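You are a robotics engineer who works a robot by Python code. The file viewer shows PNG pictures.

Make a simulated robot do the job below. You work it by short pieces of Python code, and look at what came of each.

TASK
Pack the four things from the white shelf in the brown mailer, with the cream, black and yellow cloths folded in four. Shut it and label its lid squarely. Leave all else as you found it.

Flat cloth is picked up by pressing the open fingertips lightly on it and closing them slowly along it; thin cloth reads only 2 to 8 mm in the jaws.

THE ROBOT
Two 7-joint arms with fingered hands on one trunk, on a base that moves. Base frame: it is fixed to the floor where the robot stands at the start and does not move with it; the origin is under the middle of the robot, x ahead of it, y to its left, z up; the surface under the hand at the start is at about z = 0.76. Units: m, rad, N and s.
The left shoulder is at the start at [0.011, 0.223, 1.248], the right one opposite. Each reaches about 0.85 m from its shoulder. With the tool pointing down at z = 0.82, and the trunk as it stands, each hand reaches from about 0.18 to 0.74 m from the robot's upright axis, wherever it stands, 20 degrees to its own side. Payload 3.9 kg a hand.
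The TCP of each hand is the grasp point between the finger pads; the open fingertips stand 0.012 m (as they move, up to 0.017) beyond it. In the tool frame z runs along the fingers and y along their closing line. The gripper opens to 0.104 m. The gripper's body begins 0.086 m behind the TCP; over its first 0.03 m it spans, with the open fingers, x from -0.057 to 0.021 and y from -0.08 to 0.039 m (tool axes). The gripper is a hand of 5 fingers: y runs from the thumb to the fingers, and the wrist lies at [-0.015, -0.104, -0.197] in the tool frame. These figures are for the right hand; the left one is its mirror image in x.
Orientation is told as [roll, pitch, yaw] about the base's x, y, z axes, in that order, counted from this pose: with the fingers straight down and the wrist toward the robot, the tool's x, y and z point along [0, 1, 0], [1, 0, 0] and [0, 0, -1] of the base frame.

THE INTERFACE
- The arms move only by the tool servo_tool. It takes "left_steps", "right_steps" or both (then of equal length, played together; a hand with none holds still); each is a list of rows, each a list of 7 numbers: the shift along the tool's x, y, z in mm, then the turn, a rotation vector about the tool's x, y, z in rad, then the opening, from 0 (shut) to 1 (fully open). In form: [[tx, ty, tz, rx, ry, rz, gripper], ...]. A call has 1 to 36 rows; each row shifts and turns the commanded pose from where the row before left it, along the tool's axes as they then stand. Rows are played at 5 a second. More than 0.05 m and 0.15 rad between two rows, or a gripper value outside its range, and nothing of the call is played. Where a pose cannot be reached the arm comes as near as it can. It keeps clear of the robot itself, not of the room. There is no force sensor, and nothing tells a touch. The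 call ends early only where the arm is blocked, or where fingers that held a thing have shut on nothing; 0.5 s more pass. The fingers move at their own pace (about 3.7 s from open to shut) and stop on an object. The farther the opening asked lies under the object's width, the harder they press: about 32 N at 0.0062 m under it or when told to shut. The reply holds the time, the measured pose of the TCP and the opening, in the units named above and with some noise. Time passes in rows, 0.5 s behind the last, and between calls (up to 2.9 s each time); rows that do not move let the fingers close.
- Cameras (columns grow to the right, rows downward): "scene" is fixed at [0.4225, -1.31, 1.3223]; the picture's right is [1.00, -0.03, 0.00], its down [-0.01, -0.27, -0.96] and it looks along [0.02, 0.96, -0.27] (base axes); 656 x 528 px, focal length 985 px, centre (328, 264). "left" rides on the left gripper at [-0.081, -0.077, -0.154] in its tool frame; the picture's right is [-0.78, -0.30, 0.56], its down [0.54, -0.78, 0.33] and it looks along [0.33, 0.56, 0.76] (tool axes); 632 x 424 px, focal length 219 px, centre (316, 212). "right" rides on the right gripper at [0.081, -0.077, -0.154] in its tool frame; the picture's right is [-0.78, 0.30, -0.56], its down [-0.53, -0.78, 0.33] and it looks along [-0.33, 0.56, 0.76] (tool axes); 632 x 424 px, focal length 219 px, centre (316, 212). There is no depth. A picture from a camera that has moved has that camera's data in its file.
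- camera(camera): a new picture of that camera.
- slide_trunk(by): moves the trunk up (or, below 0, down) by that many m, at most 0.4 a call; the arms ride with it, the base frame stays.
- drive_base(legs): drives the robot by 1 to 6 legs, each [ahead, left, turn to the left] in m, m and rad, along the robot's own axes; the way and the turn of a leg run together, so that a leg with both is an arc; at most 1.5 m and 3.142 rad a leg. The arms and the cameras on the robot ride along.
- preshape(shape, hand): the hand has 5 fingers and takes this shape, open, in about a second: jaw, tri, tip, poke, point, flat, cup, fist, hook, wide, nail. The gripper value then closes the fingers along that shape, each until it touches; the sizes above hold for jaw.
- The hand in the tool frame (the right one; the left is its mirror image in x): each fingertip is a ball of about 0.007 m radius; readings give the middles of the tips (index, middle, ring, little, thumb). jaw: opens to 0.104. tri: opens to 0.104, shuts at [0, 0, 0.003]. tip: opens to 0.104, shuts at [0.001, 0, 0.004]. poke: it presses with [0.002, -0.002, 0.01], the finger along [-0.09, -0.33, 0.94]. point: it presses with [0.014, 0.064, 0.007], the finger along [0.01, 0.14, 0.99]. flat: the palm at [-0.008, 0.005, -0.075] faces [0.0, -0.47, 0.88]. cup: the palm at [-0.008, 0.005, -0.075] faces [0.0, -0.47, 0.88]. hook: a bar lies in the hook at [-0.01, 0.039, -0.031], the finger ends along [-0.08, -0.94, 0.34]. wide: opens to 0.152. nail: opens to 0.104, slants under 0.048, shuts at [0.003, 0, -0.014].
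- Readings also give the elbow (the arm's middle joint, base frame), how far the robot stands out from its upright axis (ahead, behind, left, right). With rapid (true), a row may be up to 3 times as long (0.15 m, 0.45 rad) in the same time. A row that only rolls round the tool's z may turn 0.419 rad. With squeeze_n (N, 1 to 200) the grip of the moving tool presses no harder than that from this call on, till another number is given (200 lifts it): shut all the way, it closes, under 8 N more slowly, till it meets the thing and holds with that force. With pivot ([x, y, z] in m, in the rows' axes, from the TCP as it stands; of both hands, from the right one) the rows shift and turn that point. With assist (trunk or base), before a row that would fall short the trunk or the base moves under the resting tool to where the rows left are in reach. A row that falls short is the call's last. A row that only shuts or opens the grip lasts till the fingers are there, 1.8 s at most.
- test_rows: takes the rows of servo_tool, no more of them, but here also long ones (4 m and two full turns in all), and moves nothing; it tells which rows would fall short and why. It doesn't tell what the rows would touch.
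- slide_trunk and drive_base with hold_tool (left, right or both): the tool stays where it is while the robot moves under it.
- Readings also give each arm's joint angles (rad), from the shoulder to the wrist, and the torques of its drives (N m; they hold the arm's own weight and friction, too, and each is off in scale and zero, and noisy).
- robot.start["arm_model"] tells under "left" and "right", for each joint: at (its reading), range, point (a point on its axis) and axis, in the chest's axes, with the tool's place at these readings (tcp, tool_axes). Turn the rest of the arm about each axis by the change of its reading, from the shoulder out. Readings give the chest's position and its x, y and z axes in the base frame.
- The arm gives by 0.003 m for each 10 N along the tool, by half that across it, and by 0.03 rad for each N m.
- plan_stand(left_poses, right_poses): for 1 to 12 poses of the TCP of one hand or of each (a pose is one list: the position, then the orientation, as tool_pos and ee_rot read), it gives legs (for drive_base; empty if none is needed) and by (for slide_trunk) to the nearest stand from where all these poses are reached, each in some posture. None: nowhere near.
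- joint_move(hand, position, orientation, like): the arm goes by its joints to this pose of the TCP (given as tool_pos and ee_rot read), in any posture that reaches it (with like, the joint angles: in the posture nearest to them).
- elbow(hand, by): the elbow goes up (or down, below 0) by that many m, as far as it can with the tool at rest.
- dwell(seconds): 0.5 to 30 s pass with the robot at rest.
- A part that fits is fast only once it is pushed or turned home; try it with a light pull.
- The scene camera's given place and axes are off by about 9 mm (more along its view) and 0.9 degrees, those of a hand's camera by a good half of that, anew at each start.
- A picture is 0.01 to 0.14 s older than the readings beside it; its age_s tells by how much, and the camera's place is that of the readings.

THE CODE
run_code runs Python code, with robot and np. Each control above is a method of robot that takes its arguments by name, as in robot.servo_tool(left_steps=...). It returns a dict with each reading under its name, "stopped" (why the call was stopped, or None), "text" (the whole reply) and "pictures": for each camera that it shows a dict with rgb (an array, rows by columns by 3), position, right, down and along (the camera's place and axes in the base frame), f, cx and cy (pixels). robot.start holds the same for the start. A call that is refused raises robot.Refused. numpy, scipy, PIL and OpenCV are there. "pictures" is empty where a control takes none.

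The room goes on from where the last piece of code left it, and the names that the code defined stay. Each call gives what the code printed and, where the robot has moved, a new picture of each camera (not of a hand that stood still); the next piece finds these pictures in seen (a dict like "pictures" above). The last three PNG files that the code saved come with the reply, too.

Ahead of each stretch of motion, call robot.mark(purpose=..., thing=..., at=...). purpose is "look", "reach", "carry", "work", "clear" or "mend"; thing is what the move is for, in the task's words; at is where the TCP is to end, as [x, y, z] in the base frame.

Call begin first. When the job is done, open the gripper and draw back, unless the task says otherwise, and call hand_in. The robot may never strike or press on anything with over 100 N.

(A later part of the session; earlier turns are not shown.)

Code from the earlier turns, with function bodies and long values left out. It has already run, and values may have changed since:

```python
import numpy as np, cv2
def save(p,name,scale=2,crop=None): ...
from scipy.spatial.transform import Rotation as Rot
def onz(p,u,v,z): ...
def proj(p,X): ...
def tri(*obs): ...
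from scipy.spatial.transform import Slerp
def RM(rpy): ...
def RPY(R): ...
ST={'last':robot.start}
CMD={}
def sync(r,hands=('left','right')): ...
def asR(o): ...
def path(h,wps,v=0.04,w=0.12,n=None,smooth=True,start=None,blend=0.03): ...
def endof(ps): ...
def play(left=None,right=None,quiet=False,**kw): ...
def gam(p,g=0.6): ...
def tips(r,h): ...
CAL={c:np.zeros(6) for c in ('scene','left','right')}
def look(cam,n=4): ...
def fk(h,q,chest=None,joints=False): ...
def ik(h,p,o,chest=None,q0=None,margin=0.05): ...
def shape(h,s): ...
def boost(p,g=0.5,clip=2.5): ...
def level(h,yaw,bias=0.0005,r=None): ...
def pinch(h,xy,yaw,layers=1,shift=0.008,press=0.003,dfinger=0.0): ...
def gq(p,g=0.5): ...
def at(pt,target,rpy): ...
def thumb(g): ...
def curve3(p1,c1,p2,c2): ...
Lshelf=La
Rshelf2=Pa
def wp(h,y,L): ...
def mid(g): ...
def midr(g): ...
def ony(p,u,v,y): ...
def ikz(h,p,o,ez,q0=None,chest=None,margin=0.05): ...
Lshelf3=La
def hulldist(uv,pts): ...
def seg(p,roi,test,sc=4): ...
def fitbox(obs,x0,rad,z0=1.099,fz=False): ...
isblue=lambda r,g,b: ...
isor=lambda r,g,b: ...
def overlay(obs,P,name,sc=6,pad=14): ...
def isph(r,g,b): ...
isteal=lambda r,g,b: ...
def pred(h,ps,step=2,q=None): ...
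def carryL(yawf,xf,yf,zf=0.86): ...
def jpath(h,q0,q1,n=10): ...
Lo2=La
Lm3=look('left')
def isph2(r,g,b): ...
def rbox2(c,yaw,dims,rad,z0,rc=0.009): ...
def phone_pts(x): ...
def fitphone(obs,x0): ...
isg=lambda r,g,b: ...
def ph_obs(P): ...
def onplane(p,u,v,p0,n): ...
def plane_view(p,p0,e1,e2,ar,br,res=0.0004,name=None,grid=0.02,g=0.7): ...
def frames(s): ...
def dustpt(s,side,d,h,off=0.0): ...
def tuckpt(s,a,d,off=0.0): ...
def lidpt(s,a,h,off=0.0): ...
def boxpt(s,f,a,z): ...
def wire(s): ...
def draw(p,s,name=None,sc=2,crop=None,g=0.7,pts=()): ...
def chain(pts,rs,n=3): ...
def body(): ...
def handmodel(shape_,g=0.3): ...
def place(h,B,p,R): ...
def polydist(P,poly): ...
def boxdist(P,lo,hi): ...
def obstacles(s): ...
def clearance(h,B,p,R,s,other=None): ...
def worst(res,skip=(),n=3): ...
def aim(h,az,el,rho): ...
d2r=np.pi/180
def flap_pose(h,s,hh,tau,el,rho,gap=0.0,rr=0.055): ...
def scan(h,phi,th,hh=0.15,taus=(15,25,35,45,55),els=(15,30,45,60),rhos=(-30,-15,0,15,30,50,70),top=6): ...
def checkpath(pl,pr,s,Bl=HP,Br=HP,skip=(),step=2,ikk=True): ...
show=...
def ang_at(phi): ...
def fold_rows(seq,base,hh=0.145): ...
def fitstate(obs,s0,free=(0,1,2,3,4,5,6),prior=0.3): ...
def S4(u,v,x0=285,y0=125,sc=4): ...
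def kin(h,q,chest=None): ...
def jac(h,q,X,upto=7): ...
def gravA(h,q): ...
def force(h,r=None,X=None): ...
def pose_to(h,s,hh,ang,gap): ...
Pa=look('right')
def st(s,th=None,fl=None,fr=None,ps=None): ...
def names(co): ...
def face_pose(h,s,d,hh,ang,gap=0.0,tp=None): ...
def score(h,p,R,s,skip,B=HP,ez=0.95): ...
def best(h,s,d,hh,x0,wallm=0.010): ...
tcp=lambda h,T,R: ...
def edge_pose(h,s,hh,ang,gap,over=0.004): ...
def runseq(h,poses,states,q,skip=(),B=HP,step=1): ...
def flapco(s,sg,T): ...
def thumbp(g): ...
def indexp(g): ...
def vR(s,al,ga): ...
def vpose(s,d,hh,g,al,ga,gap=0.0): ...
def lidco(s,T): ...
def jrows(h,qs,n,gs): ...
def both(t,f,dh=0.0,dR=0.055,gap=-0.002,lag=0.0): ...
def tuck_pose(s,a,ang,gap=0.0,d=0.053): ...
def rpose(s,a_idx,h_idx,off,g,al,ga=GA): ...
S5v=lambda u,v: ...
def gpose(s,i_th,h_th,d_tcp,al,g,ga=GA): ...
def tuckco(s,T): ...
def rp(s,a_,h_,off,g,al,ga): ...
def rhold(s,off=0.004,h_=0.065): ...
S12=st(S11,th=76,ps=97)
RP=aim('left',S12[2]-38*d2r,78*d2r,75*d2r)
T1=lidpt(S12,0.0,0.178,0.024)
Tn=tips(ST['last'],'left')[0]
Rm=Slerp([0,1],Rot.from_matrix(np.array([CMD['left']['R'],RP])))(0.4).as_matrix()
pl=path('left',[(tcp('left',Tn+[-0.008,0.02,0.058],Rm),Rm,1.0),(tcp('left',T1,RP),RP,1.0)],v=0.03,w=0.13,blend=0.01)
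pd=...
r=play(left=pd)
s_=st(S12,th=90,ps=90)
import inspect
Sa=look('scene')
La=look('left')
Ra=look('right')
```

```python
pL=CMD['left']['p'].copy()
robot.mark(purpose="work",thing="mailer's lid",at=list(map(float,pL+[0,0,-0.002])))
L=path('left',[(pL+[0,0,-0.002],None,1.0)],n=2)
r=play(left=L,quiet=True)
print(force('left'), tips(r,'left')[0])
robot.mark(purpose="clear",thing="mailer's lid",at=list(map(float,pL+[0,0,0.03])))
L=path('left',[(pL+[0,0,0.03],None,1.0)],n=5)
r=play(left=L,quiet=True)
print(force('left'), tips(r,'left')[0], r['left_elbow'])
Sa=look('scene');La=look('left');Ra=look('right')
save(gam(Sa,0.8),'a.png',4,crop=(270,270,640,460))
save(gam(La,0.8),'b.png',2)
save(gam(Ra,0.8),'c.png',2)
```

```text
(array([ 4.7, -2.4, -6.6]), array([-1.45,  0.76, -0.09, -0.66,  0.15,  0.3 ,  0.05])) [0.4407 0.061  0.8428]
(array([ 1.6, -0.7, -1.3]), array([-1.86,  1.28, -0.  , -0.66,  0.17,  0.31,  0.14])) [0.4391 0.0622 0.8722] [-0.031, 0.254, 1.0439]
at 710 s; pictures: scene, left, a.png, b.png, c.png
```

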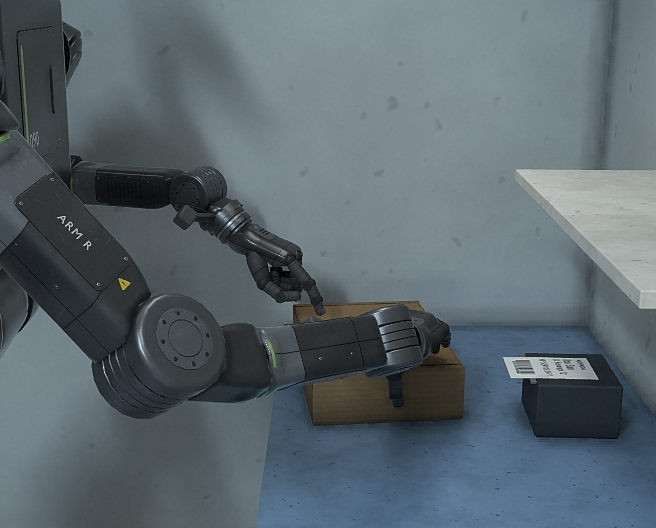

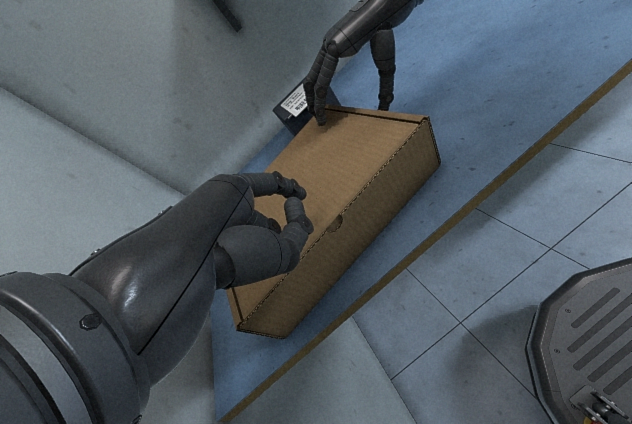

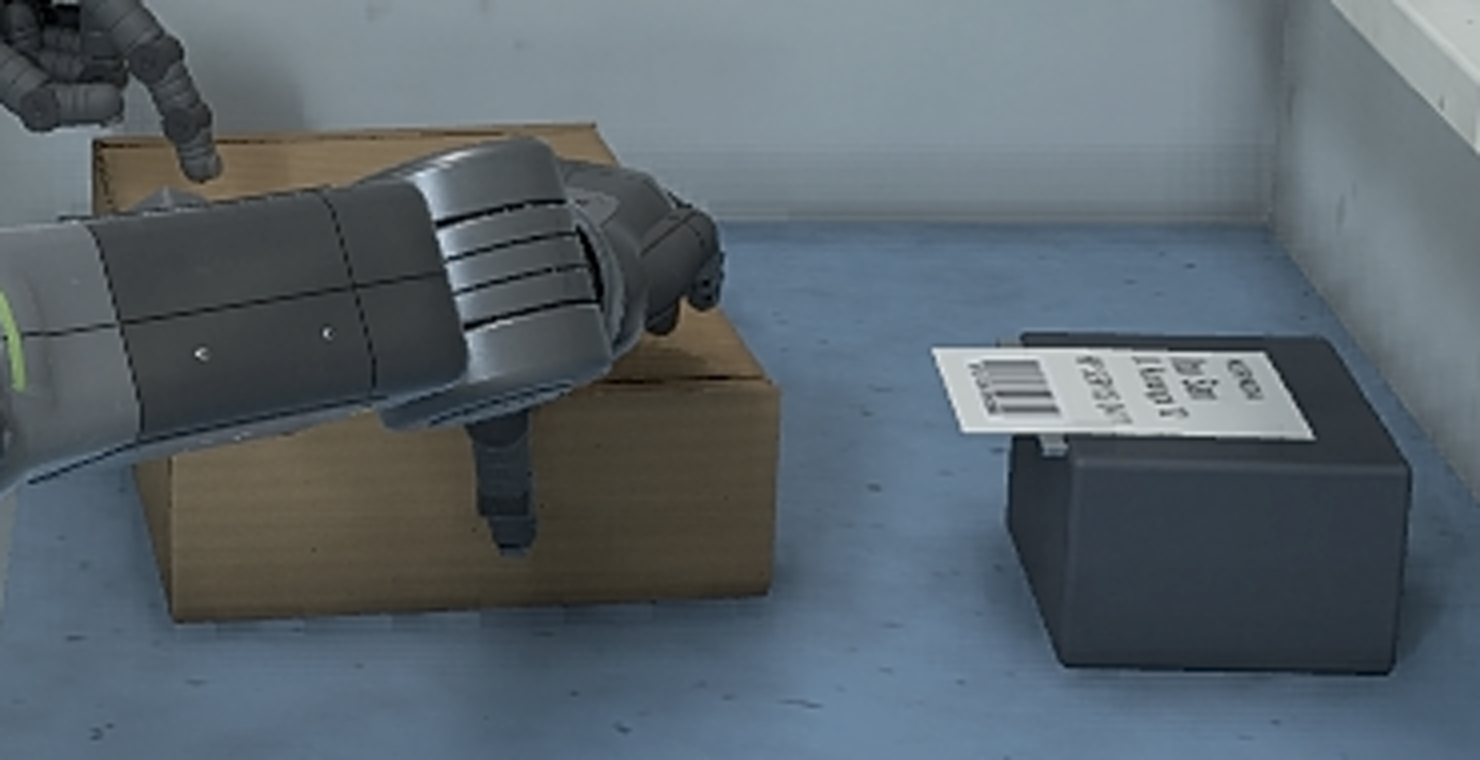

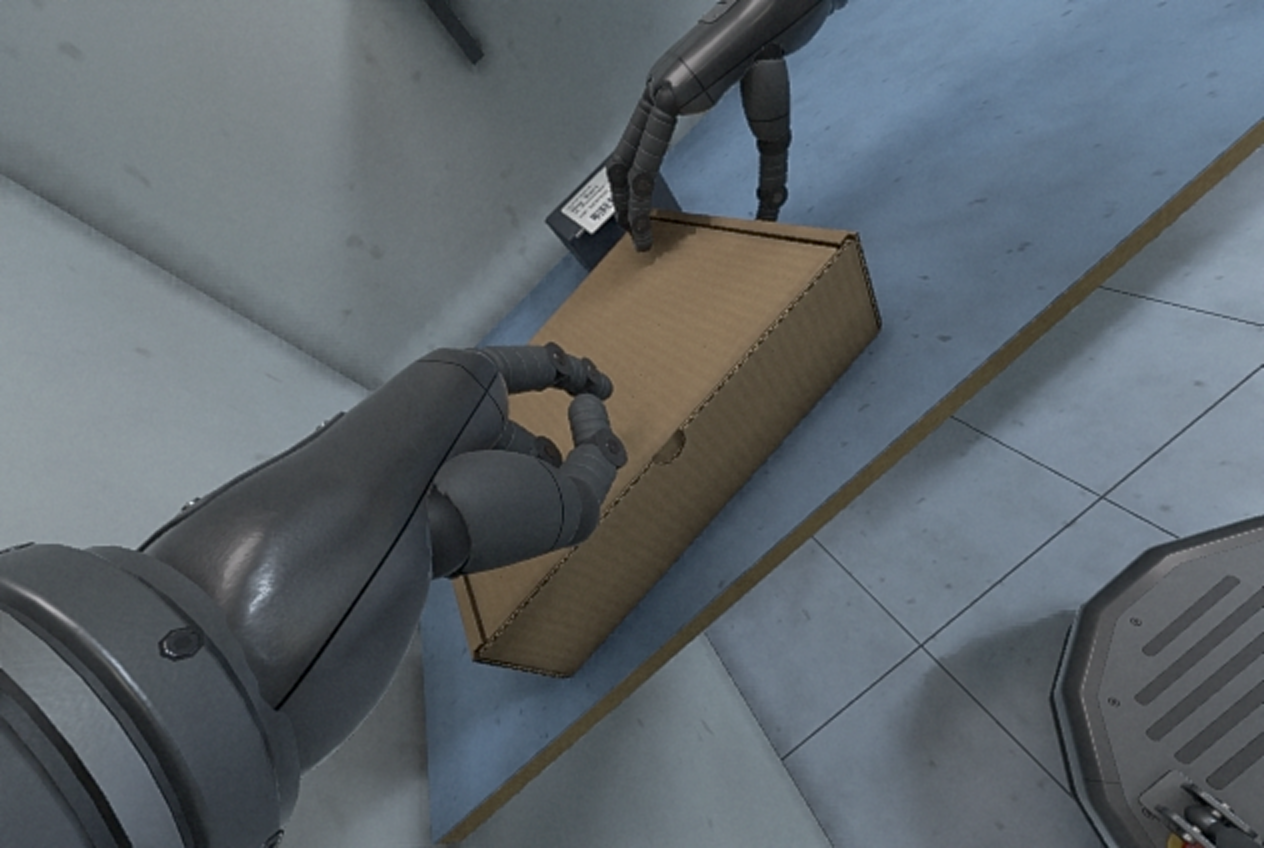

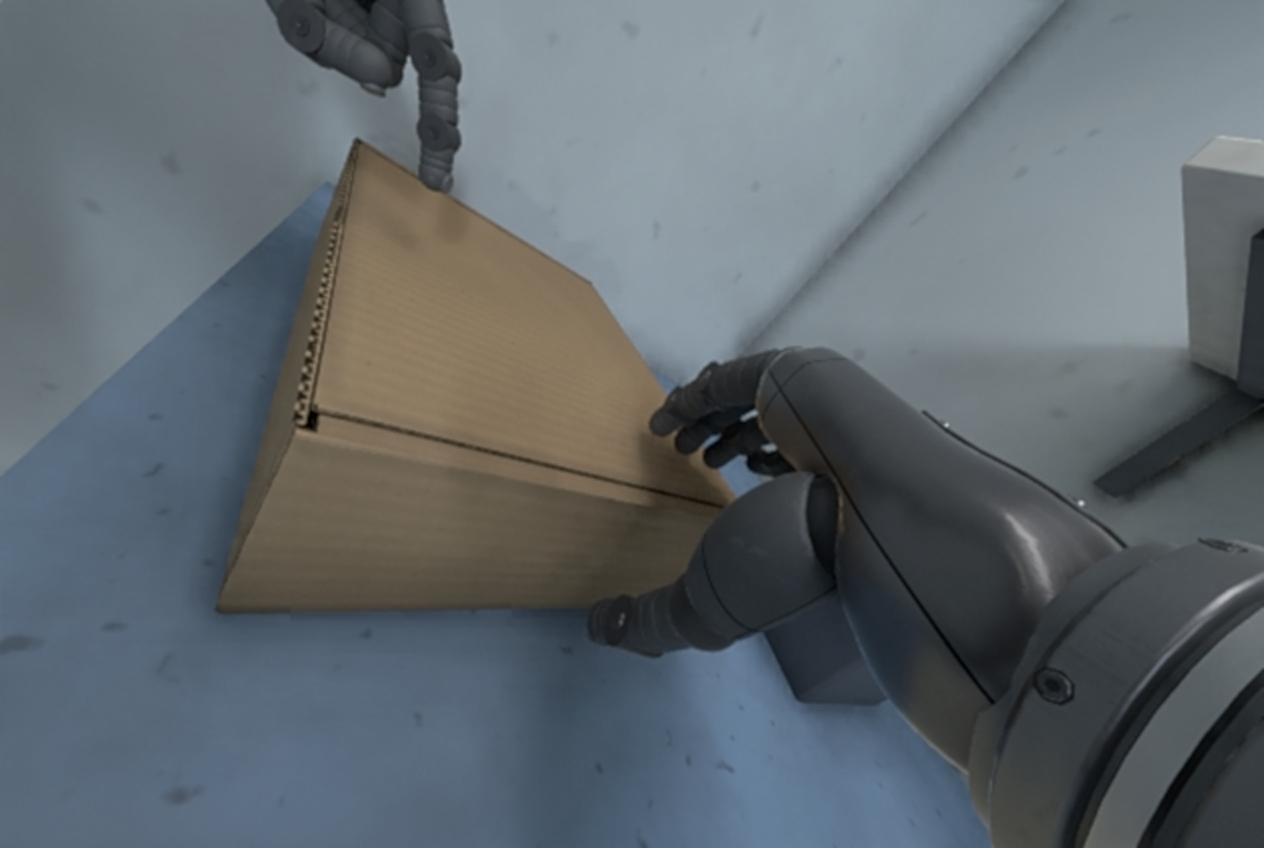

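```python
Sc0,Lc0,Rc0=Sa,La,Ra
cands={k:v for k,v in globals().items() if isinstance(v,dict) and 'rgb' in v and 'position' in v}
X=np.array([0.72,-0.07,0.84])
out=[]
for k,p in cands.items():
    try:
        uv=proj(p,X)
        d=(X-np.array(p['position']))
        if d@np.array(p['along'])>0 and 0<uv[0]<p['rgb'].shape[1] and 0<uv[1]<p['rgb'].shape[0]:
            out.append((round(float(d@np.array(p['along']))/p['f']*1000,2),k,np.round(uv),np.round(p['position'],3)))
    except Exception as e: pass
for o in sorted(out,key=lambda o:o[0])[:60]: print(o)
for c in ('scene','left','right'):
    print(c, CAL.get(c) if isinstance(CAL,dict) else None)
```

```text
(1.18, 'Lo2', array([531., 354.]), array([ 0.667, -0.153,  1.228]))
(1.29, 'Pa', array([422., 277.]), array([ 0.426, -0.18 ,  0.922]))
(1.29, 'Ra', array([422., 277.]), array([ 0.426, -0.18 ,  0.922]))
(1.29, 'Rc0', array([422., 277.]), array([ 0.426, -0.18 ,  0.922]))
(1.34, 'Sa', array([530., 365.]), array([ 0.419, -1.305,  1.322]))
(1.34, 'Sc', array([530., 365.]), array([ 0.419, -1.305,  1.322]))
(1.34, 'Sm1', array([530., 365.]), array([ 0.419, -1.305,  1.322]))
(1.34, 'Sx', array([530., 365.]), array([ 0.419, -1.305,  1.322]))
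(1.34, 'Sb', array([530., 365.]), array([ 0.419, -1.305,  1.322]))
(1.34, 'Sc0', array([530., 365.]), array([ 0.419, -1.305,  1.322]))
(1.35, 'S', array([524., 355.]), array([ 0.422, -1.31 ,  1.322]))
(1.38, 'Lo1', array([516., 344.]), array([ 0.643, -0.156,  1.272]))
(1.39, 'Pb', array([ 62., 198.]), array([ 0.679, -0.261,  1.262]))
(1.39, 'Lm3', array([392.,  49.]), array([ 0.38 , -0.   ,  1.026]))
(1.39, 'Rp2', array([ 62., 198.]), array([ 0.679, -0.261,  1.262]))
(1.51, 'Rp1', array([ 73., 202.]), array([ 0.674, -0.262,  1.291]))
(1.58, 'Lm2', array([366.,  81.]), array([0.391, 0.055, 1.05 ]))
(1.62, 'Lm1', array([399., 104.]), array([0.376, 0.011, 1.064]))
(1.72, 'L4', array([306.,  64.]), array([ 0.308, -0.07 ,  1.034]))
(1.72, 'Lshelf3', array([254., 271.]), array([0.447, 0.072, 1.103]))
(1.74, 'Lcream', array([243., 267.]), array([0.423, 0.07 , 1.093]))
(1.85, 'Pc', array([171., 190.]), array([ 0.615, -0.234,  1.287]))
(1.89, 'Lb2', array([358., 319.]), array([ 0.669, -0.254,  1.268]))
(2.03, 'La', array([306.,  95.]), array([0.257, 0.049, 0.998]))
(2.03, 'Lc0', array([306.,  95.]), array([0.257, 0.049, 0.998]))
(2.08, 'Rshelf2', array([207.,  97.]), array([ 0.336, -0.306,  1.177]))
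(2.08, 'Lb1', array([365., 313.]), array([ 0.659, -0.252,  1.313]))
(2.33, 'Lshelf4', array([353., 266.]), array([ 0.349, -0.126,  1.217]))
(2.42, 'Lshelf', array([313., 211.]), array([ 0.385, -0.249,  1.209]))
(2.42, 'Lshelf2', array([268., 218.]), array([ 0.347, -0.231,  1.199]))
scene [-0.0038 -0.0007  0.0049  0.0084 -0.0027 -0.0064]
left [ 0.007  -0.0015 -0.0041 -0.0016  0.0045  0.0009]
right [-0.0068 -0.0017 -0.0013  0.0032 -0.0037 -0.016 ]
at 710 s; pictures: none, as the robot has not moved
```

```python
save(gam(Lo2,0.8),'a.png',8,crop=(460,300,632,424))
save(gam(Lm3,0.8),'b.png',10,crop=(340,0,450,90))
save(gam(Lshelf3,0.8),'c.png',10,crop=(200,220,310,320))
```

```text
at 710 s; pictures: a.png, b.png, c.png
```

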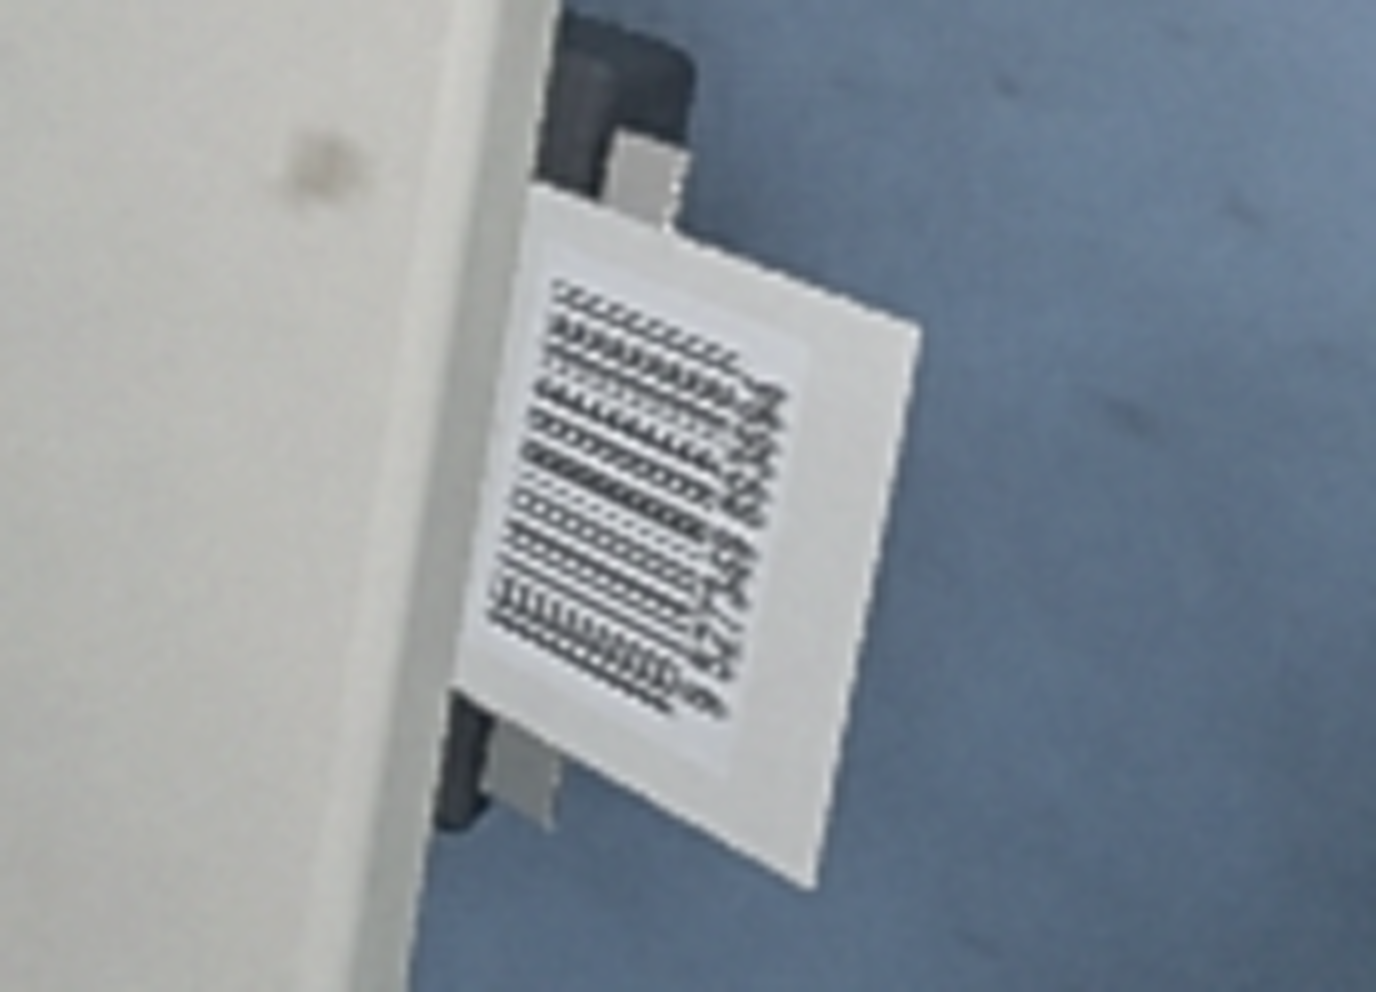

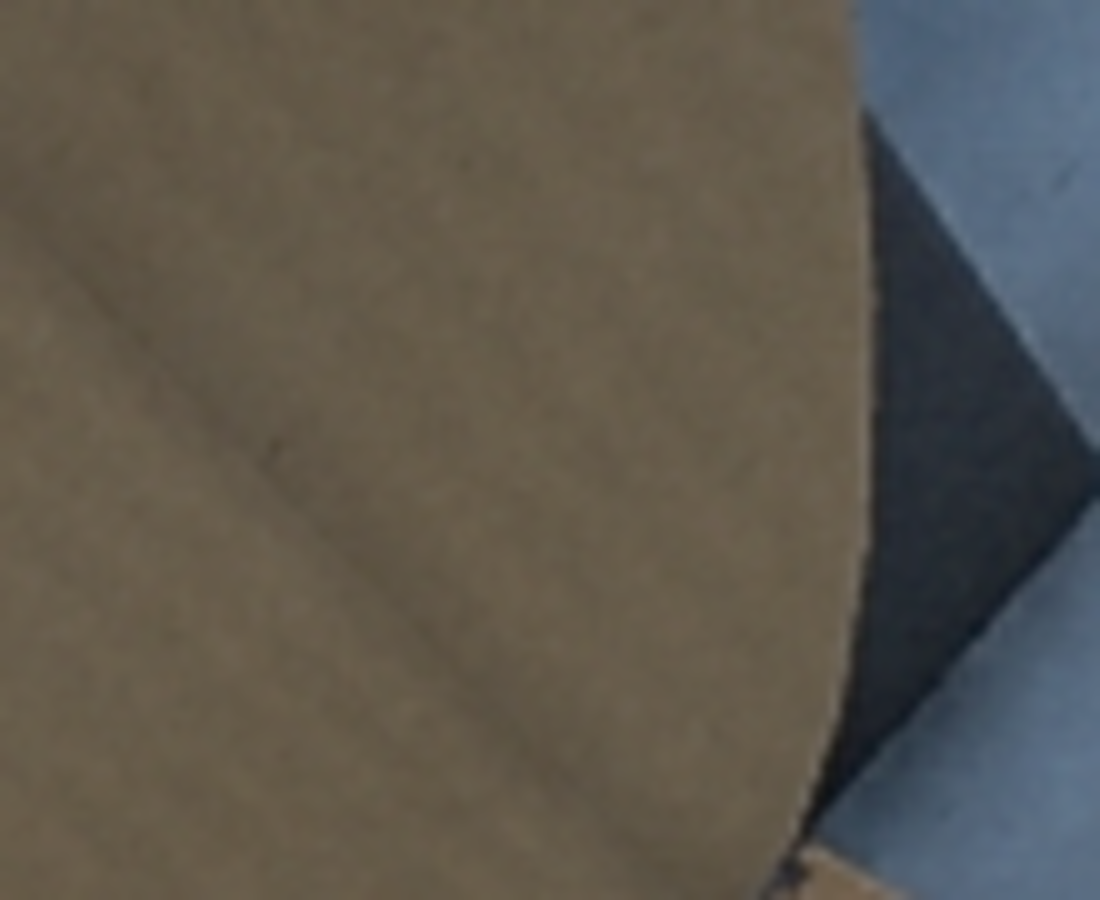

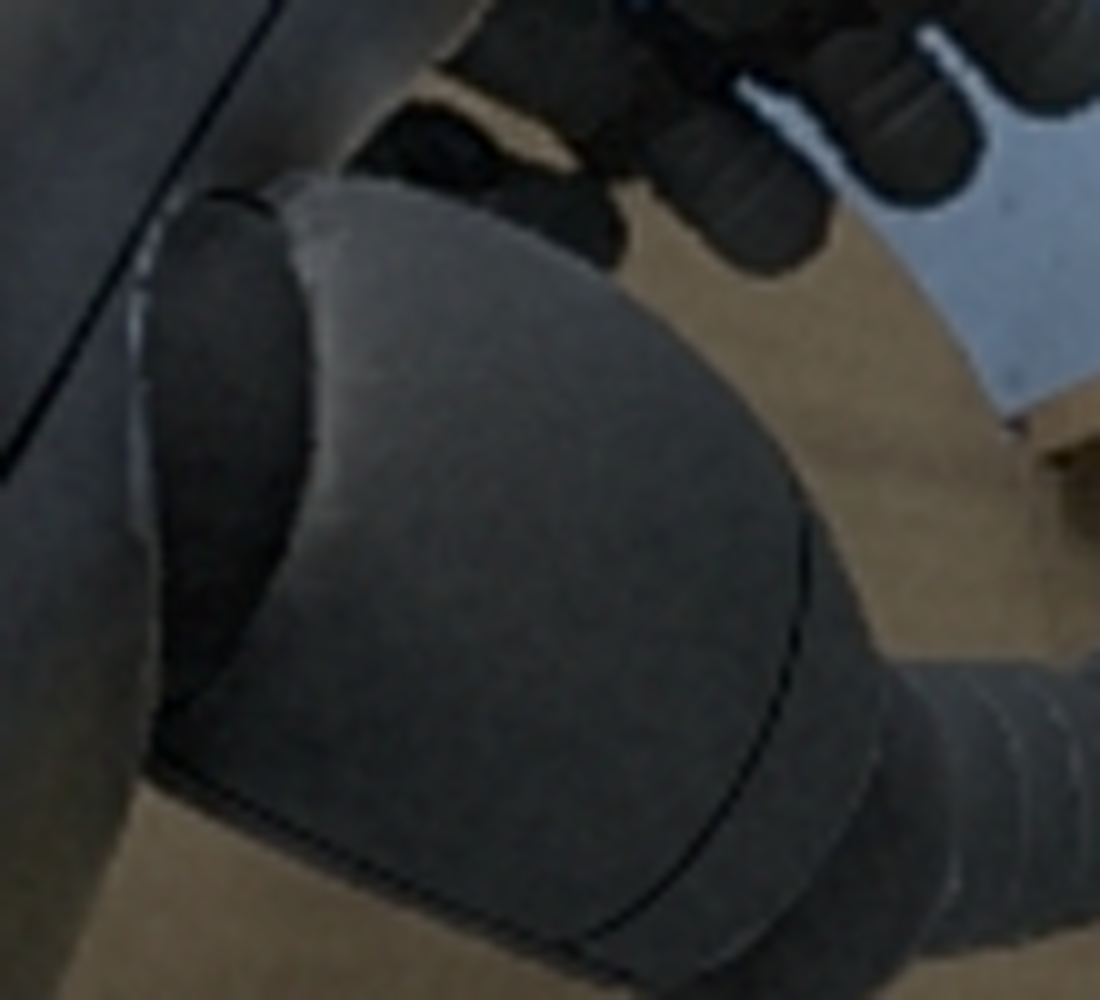

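```python
np.set_printoptions(precision=4,suppress=True)
S16=look('scene',12)
save(gam(S16,0.8),'a.png',10,crop=(490,340,630,445))
save(gam(Lshelf,0.8),'b.png',10,crop=(260,160,370,260))
save(gam(Rshelf2,0.8),'c.png',10,crop=(160,50,270,150))
for uv in [(575,340.6),(561.9,411)]:
    print(onz(Lo2,*uv,0.845))
for uv in [(503, 357),(510.5, 377.75),(598.25, 379.5),(586.25, 358.25)]:
    print(onz(S16,*uv,0.845))
print(tri((Lo2,575,340.6),(S16,510.5,377.75)))
print(tri((Lo2,561.9,411),(S16,503,357)))
```

```text
[ 0.688  -0.1021  0.845 ]
[ 0.692  -0.0283  0.845 ]
[ 0.6864 -0.0523  0.845 ]
[ 0.6816 -0.1271  0.845 ]
[ 0.7933 -0.1339  0.845 ]
[ 0.7988 -0.0578  0.845 ]
(array([ 0.6881, -0.1006,  0.8342]), [array([0.7, 0.4]), array([0.4, 0. ])])
(array([ 0.6925, -0.0248,  0.8345]), [array([0.3, 0.2]), array([0.2, 0. ])])
at 710 s; pictures: a.png, b.png, c.png
```

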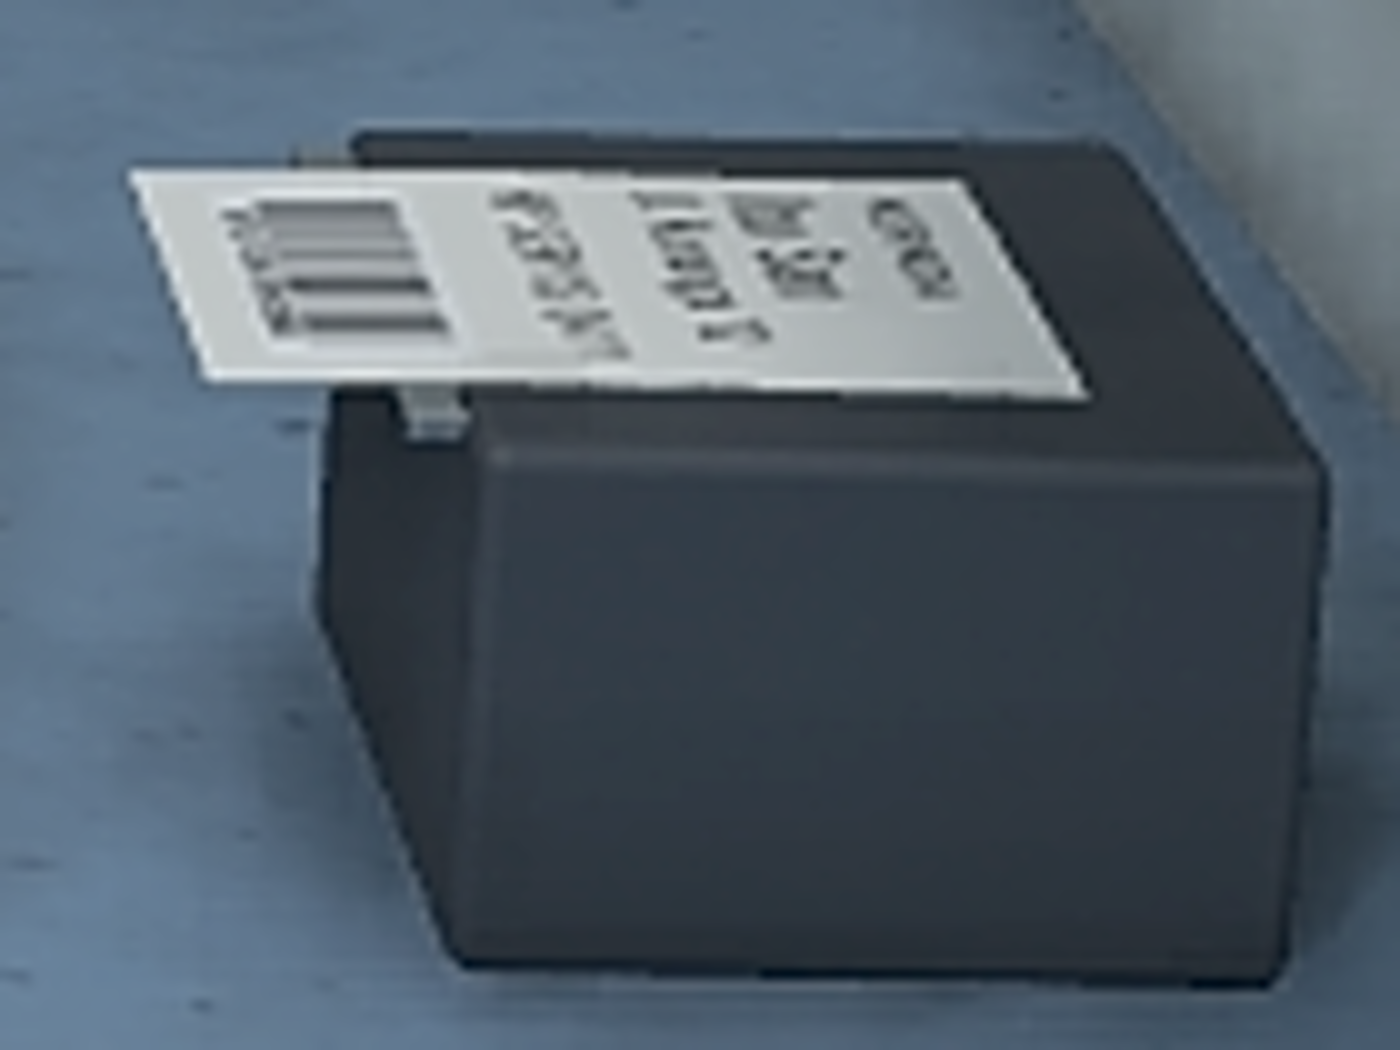

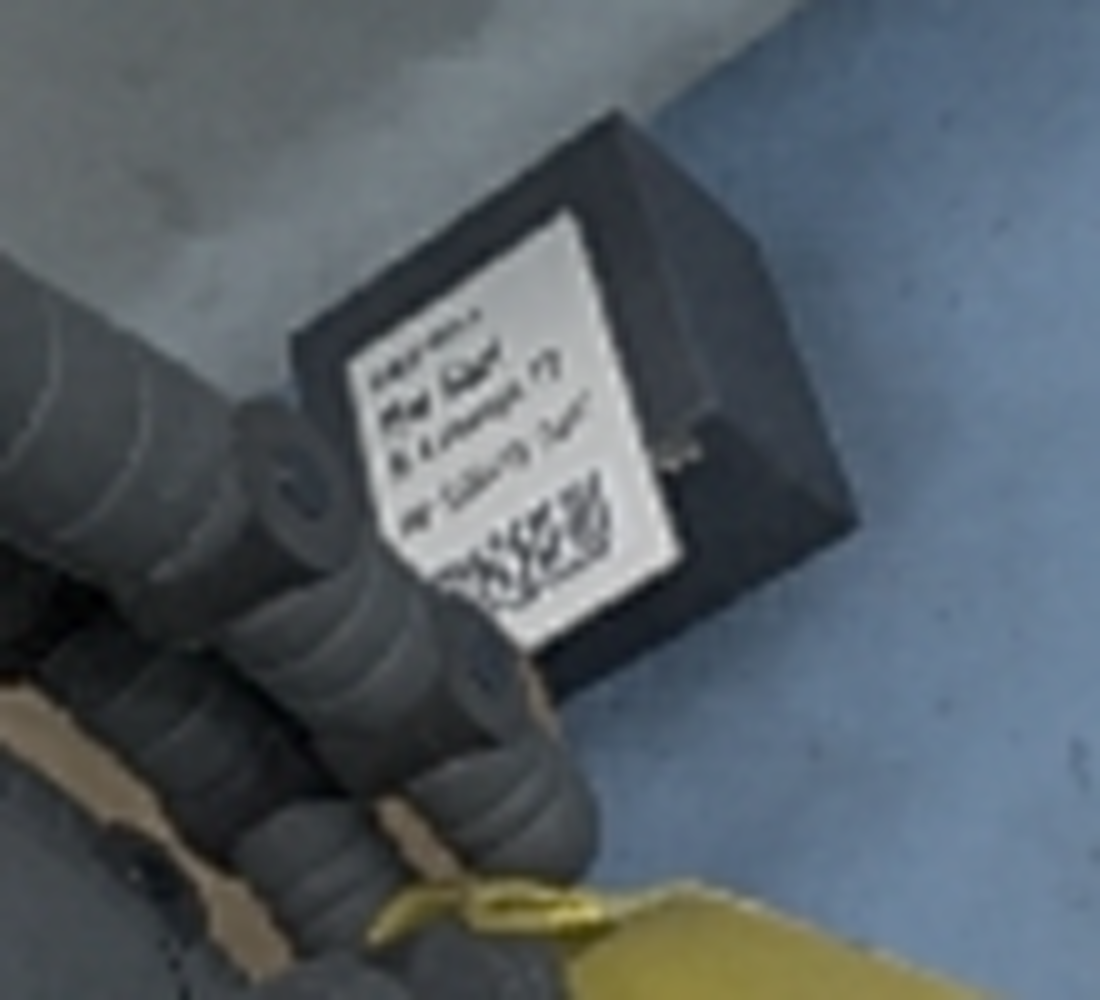

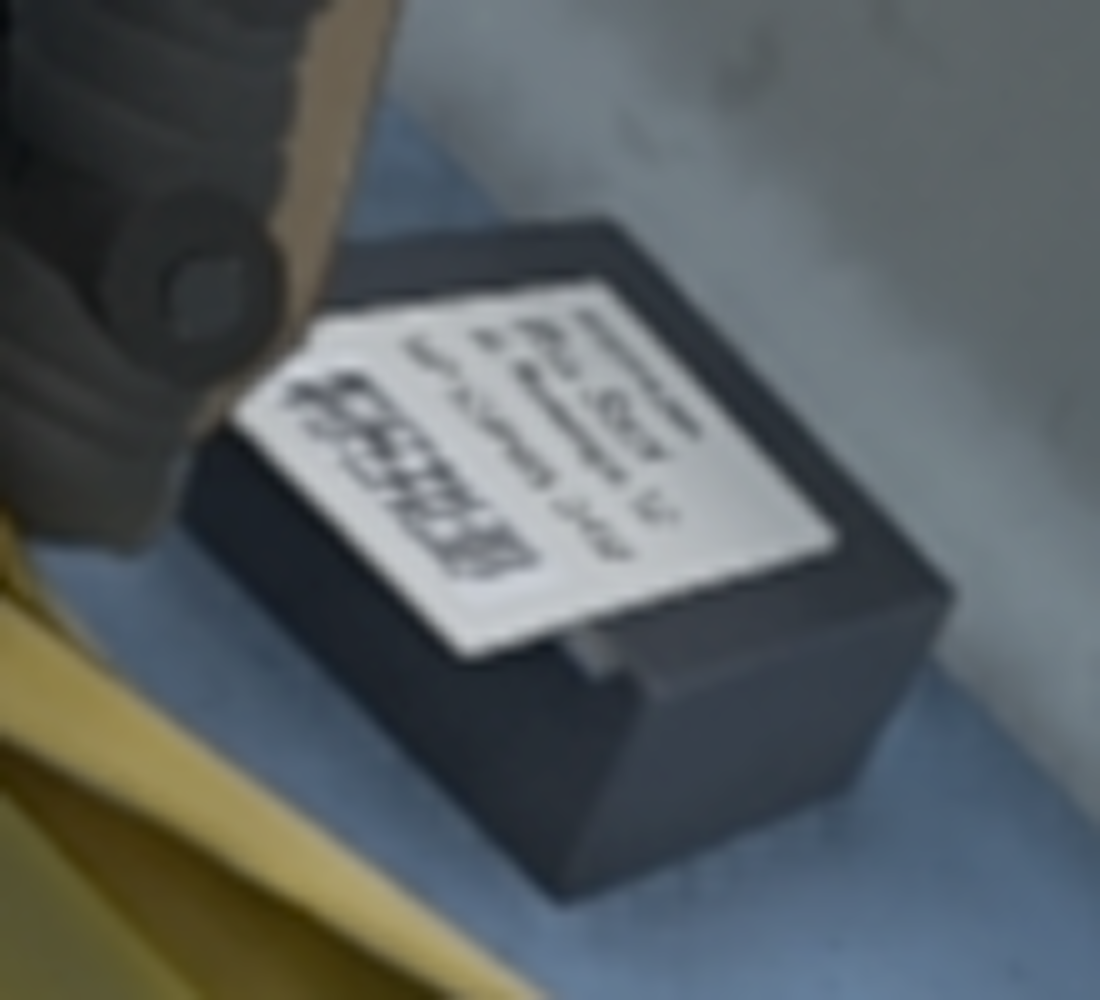

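```python
def c10(x0,y0,X,Y,s=10): return (x0+X/s,y0+Y/s)
sc=lambda X,Y:(S16,)+c10(490,340,X,Y)
ls=lambda X,Y:(Lshelf,)+c10(260,160,X,Y)
rs=lambda X,Y:(Rshelf2,)+c10(160,50,X,Y)
LB={}
LB['FR']=tri(sc(205,380),(Lo2,575,340.6),ls(685,557),rs(465,662))
LB['FL']=tri(sc(127,171),(Lo2,561.9,411))
LB['BR']=tri(sc(1092,398),ls(567,205),rs(843,540))
LB['BL']=tri(sc(960,182),ls(345,365),rs(597,278))
for k,v in LB.items(): print(k,v)
DP={}
DP['FRt']=tri(sc(492,455),ls(715,405),rs(655,695))
DP['BRt']=tri(sc(1330,470),ls(618,108),rs(958,597))
DP['BLt']=tri(sc(1110,142),ls(288,335),rs(607,215))
DP['FRb']=tri(sc(455,970),ls(862,522),rs(565,910))
for k,v in DP.items(): print(k,v)
# tear bar
for uv in [(620,128),(692,152),(552,830),(480,790)]:
    print(onz(Lo2,*c10(460,300,*uv,8),0.832))
print(onz(S16,*c10(490,340,405,420),0.832),onz(S16,*c10(490,340,465,422),0.832),onz(S16,*c10(490,340,293,152),0.832),onz(S16,*c10(490,340,352,132),0.833))
```

```text
FR (array([ 0.6877, -0.1009,  0.8323]), [array([0.1, 1.3]), array([1.5, 0. ]), array([ 0.2, -0.3]), array([-0.4, -1.3])])
FL (array([ 0.6923, -0.0247,  0.8343]), [array([0.3, 0. ]), array([0.6, 0.4])])
BR (array([ 0.8039, -0.1073,  0.8344]), [array([ 0.7, -0.5]), array([0.9, 0. ]), array([-0.5, -0.8])])
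BL (array([ 0.8077, -0.0291,  0.8343]), [array([ 0.4, -0.2]), array([ 0.7, -0.2]), array([-0.6, -0.8])])
FRt (array([ 0.7205, -0.1223,  0.8316]), [array([-0.1,  0.4]), array([ 0.6, -0.2]), array([-0.3, -0.9])])
BRt (array([ 0.8275, -0.129 ,  0.8313]), [array([-0.3,  0.8]), array([ 0.5, -0.2]), array([-0.1, -1. ])])
BLt (array([ 0.8331, -0.0123,  0.833 ]), [array([0. , 0.4]), array([0.6, 0.2]), array([-0. , -1.1])])
FRb (array([ 0.7208, -0.1234,  0.7604]), [array([ 0.6, -0.3]), array([ 0.7, -0.1]), array([-0.7, -0.5])])
[ 0.7193 -0.1139  0.832 ]
[ 0.7117 -0.1137  0.832 ]
[ 0.7179 -0.0135  0.832 ]
[ 0.7258 -0.0135  0.832 ]
[ 0.712  -0.1099  0.832 ] [ 0.7198 -0.1106  0.832 ] [ 0.718  -0.0112  0.832 ] [ 0.7274 -0.006   0.833 ]
at 710 s; pictures: none, as the robot has not moved
```

```python
for j in robot.start['arm_model']['right']['joints'] if 'joints' in robot.start['arm_model']['right'] else []:
    print(j)
print(robot.start['arm_model']['right'].keys() if isinstance(robot.start['arm_model']['right'],dict) else robot.start['arm_model']['right'])
B=handmodel('jaw',0.0)
print(type(B))
try:
    print(len(B)); 
    for b in B: print(b)
except Exception as e: print(e)
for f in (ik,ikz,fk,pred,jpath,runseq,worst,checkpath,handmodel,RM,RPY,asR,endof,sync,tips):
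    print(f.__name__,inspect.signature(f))
```

```text
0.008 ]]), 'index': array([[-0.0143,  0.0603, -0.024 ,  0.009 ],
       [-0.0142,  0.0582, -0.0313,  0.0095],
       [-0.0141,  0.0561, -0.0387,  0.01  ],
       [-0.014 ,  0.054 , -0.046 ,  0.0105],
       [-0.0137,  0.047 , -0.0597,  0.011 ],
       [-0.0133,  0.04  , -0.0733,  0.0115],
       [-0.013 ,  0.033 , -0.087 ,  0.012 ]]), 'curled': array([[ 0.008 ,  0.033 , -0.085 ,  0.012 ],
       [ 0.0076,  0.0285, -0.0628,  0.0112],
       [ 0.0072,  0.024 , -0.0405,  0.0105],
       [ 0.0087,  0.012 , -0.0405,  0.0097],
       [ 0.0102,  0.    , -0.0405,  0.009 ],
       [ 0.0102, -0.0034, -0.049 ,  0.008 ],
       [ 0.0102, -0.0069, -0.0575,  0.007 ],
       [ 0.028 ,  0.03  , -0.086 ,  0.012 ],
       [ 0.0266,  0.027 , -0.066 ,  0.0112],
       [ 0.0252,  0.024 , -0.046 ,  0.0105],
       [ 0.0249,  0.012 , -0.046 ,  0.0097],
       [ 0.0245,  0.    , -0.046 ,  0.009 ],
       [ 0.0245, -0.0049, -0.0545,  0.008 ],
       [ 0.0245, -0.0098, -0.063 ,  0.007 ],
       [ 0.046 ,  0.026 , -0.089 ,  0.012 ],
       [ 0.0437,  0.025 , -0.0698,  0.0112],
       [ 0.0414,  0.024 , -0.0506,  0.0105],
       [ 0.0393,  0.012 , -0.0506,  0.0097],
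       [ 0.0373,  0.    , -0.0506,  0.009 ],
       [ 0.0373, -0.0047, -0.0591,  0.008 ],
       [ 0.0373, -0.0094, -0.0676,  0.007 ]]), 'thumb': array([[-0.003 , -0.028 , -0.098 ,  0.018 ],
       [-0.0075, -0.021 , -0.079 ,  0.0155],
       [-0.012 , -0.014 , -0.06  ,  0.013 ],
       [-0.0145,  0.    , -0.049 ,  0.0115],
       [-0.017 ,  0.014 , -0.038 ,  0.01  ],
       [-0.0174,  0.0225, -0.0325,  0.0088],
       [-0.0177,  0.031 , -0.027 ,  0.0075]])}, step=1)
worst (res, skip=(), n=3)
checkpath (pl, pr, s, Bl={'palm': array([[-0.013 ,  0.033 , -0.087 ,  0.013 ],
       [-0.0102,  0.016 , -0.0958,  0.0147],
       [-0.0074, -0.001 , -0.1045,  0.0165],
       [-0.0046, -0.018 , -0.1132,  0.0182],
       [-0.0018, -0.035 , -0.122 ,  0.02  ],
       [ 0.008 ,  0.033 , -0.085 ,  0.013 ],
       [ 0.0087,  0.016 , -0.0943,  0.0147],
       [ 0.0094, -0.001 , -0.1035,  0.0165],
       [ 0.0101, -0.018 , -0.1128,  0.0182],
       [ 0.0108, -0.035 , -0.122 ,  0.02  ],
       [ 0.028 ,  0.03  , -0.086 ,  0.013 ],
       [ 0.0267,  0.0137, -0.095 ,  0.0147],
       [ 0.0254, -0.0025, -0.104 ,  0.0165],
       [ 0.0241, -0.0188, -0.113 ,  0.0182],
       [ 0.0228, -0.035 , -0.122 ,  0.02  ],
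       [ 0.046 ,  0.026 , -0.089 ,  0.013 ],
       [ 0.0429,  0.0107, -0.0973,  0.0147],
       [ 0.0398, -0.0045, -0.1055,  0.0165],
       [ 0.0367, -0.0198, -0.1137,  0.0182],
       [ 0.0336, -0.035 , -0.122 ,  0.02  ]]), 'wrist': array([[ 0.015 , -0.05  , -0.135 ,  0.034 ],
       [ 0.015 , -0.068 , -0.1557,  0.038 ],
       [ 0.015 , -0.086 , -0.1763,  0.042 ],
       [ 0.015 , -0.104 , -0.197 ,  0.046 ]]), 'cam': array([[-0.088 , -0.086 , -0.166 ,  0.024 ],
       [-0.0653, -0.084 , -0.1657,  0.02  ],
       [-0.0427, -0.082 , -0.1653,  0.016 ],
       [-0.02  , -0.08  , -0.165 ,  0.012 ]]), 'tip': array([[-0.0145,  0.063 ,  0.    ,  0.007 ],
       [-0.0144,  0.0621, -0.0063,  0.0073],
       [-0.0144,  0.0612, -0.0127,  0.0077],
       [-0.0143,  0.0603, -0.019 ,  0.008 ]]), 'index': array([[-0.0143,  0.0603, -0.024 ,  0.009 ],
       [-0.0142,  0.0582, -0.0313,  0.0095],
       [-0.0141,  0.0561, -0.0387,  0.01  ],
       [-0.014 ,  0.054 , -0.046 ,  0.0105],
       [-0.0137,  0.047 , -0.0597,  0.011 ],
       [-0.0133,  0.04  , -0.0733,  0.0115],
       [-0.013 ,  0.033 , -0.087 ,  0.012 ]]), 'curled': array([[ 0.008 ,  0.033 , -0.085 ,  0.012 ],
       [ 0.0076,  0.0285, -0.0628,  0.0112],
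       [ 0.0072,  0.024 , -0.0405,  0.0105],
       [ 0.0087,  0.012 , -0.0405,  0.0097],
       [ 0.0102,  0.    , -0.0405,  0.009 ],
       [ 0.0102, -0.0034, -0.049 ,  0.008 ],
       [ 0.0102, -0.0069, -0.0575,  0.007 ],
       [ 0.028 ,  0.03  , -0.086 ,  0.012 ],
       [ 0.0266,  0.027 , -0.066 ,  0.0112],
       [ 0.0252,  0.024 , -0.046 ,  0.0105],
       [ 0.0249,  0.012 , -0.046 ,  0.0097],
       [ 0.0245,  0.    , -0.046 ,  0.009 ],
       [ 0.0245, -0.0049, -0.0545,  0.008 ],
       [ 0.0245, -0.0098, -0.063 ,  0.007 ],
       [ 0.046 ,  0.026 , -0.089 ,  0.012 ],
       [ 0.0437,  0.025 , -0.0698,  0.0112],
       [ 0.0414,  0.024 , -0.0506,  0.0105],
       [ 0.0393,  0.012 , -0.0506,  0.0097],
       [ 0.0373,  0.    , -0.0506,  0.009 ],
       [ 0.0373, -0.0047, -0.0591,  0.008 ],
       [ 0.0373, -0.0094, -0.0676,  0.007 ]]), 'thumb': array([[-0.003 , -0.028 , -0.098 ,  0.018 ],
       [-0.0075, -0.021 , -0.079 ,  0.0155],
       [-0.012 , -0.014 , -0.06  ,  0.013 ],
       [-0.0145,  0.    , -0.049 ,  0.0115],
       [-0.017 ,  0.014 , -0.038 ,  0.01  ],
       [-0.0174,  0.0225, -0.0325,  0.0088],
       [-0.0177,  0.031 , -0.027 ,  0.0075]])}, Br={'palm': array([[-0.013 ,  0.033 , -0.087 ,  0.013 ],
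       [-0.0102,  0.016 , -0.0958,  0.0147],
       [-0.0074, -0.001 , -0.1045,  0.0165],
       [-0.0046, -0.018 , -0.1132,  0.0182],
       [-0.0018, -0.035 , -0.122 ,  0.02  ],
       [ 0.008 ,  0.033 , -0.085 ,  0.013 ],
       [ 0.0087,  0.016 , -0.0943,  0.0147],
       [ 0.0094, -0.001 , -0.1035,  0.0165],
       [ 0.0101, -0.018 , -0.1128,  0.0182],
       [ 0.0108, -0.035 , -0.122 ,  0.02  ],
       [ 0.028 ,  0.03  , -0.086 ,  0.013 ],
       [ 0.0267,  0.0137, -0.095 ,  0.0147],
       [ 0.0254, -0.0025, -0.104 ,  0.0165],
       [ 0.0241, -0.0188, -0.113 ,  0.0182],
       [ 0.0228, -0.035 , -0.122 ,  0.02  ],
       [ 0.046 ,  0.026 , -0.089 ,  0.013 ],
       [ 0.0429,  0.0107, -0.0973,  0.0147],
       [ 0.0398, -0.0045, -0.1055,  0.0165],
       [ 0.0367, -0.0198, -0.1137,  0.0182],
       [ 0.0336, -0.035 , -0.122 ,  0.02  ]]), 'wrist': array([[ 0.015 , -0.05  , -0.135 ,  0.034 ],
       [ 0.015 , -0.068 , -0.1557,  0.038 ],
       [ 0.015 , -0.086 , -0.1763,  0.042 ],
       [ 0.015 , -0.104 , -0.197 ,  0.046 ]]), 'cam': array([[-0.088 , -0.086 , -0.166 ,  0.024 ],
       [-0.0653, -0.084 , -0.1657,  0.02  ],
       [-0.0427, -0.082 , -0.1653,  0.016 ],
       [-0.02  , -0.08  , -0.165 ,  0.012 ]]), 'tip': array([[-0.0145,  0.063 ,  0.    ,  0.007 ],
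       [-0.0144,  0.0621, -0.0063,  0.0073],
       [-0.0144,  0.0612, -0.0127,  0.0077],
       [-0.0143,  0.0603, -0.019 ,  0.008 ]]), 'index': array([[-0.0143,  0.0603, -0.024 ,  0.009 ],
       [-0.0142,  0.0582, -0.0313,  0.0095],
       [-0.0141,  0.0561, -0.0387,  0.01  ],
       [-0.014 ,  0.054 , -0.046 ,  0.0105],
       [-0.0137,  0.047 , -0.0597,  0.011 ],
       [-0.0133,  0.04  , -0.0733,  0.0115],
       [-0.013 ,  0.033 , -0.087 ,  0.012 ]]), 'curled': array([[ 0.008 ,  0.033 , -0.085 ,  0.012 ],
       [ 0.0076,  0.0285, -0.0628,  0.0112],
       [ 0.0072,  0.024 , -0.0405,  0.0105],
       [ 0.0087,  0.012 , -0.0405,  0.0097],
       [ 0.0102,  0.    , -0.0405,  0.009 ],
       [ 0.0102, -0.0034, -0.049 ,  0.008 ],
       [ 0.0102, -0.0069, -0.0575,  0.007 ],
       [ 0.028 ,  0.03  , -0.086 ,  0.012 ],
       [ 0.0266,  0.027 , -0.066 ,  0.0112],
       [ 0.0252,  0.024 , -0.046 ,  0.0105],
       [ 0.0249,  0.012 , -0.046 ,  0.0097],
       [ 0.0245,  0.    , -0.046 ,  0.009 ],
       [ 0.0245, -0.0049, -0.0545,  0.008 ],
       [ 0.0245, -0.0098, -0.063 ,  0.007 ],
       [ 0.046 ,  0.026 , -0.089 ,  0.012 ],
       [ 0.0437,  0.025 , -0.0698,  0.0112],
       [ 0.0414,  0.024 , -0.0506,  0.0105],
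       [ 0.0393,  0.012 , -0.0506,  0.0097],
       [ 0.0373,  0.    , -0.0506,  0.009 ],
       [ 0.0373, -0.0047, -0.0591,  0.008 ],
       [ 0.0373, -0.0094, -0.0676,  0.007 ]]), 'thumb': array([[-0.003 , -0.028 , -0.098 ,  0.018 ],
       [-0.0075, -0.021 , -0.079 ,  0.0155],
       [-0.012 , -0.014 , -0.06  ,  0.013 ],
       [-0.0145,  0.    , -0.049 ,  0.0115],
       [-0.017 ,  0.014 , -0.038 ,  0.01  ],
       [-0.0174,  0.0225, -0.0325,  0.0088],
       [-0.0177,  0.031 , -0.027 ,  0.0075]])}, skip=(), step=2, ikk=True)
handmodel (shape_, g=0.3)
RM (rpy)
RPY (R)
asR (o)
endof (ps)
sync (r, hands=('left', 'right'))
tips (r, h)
at 710 s; pictures: none, as the robot has not moved
```

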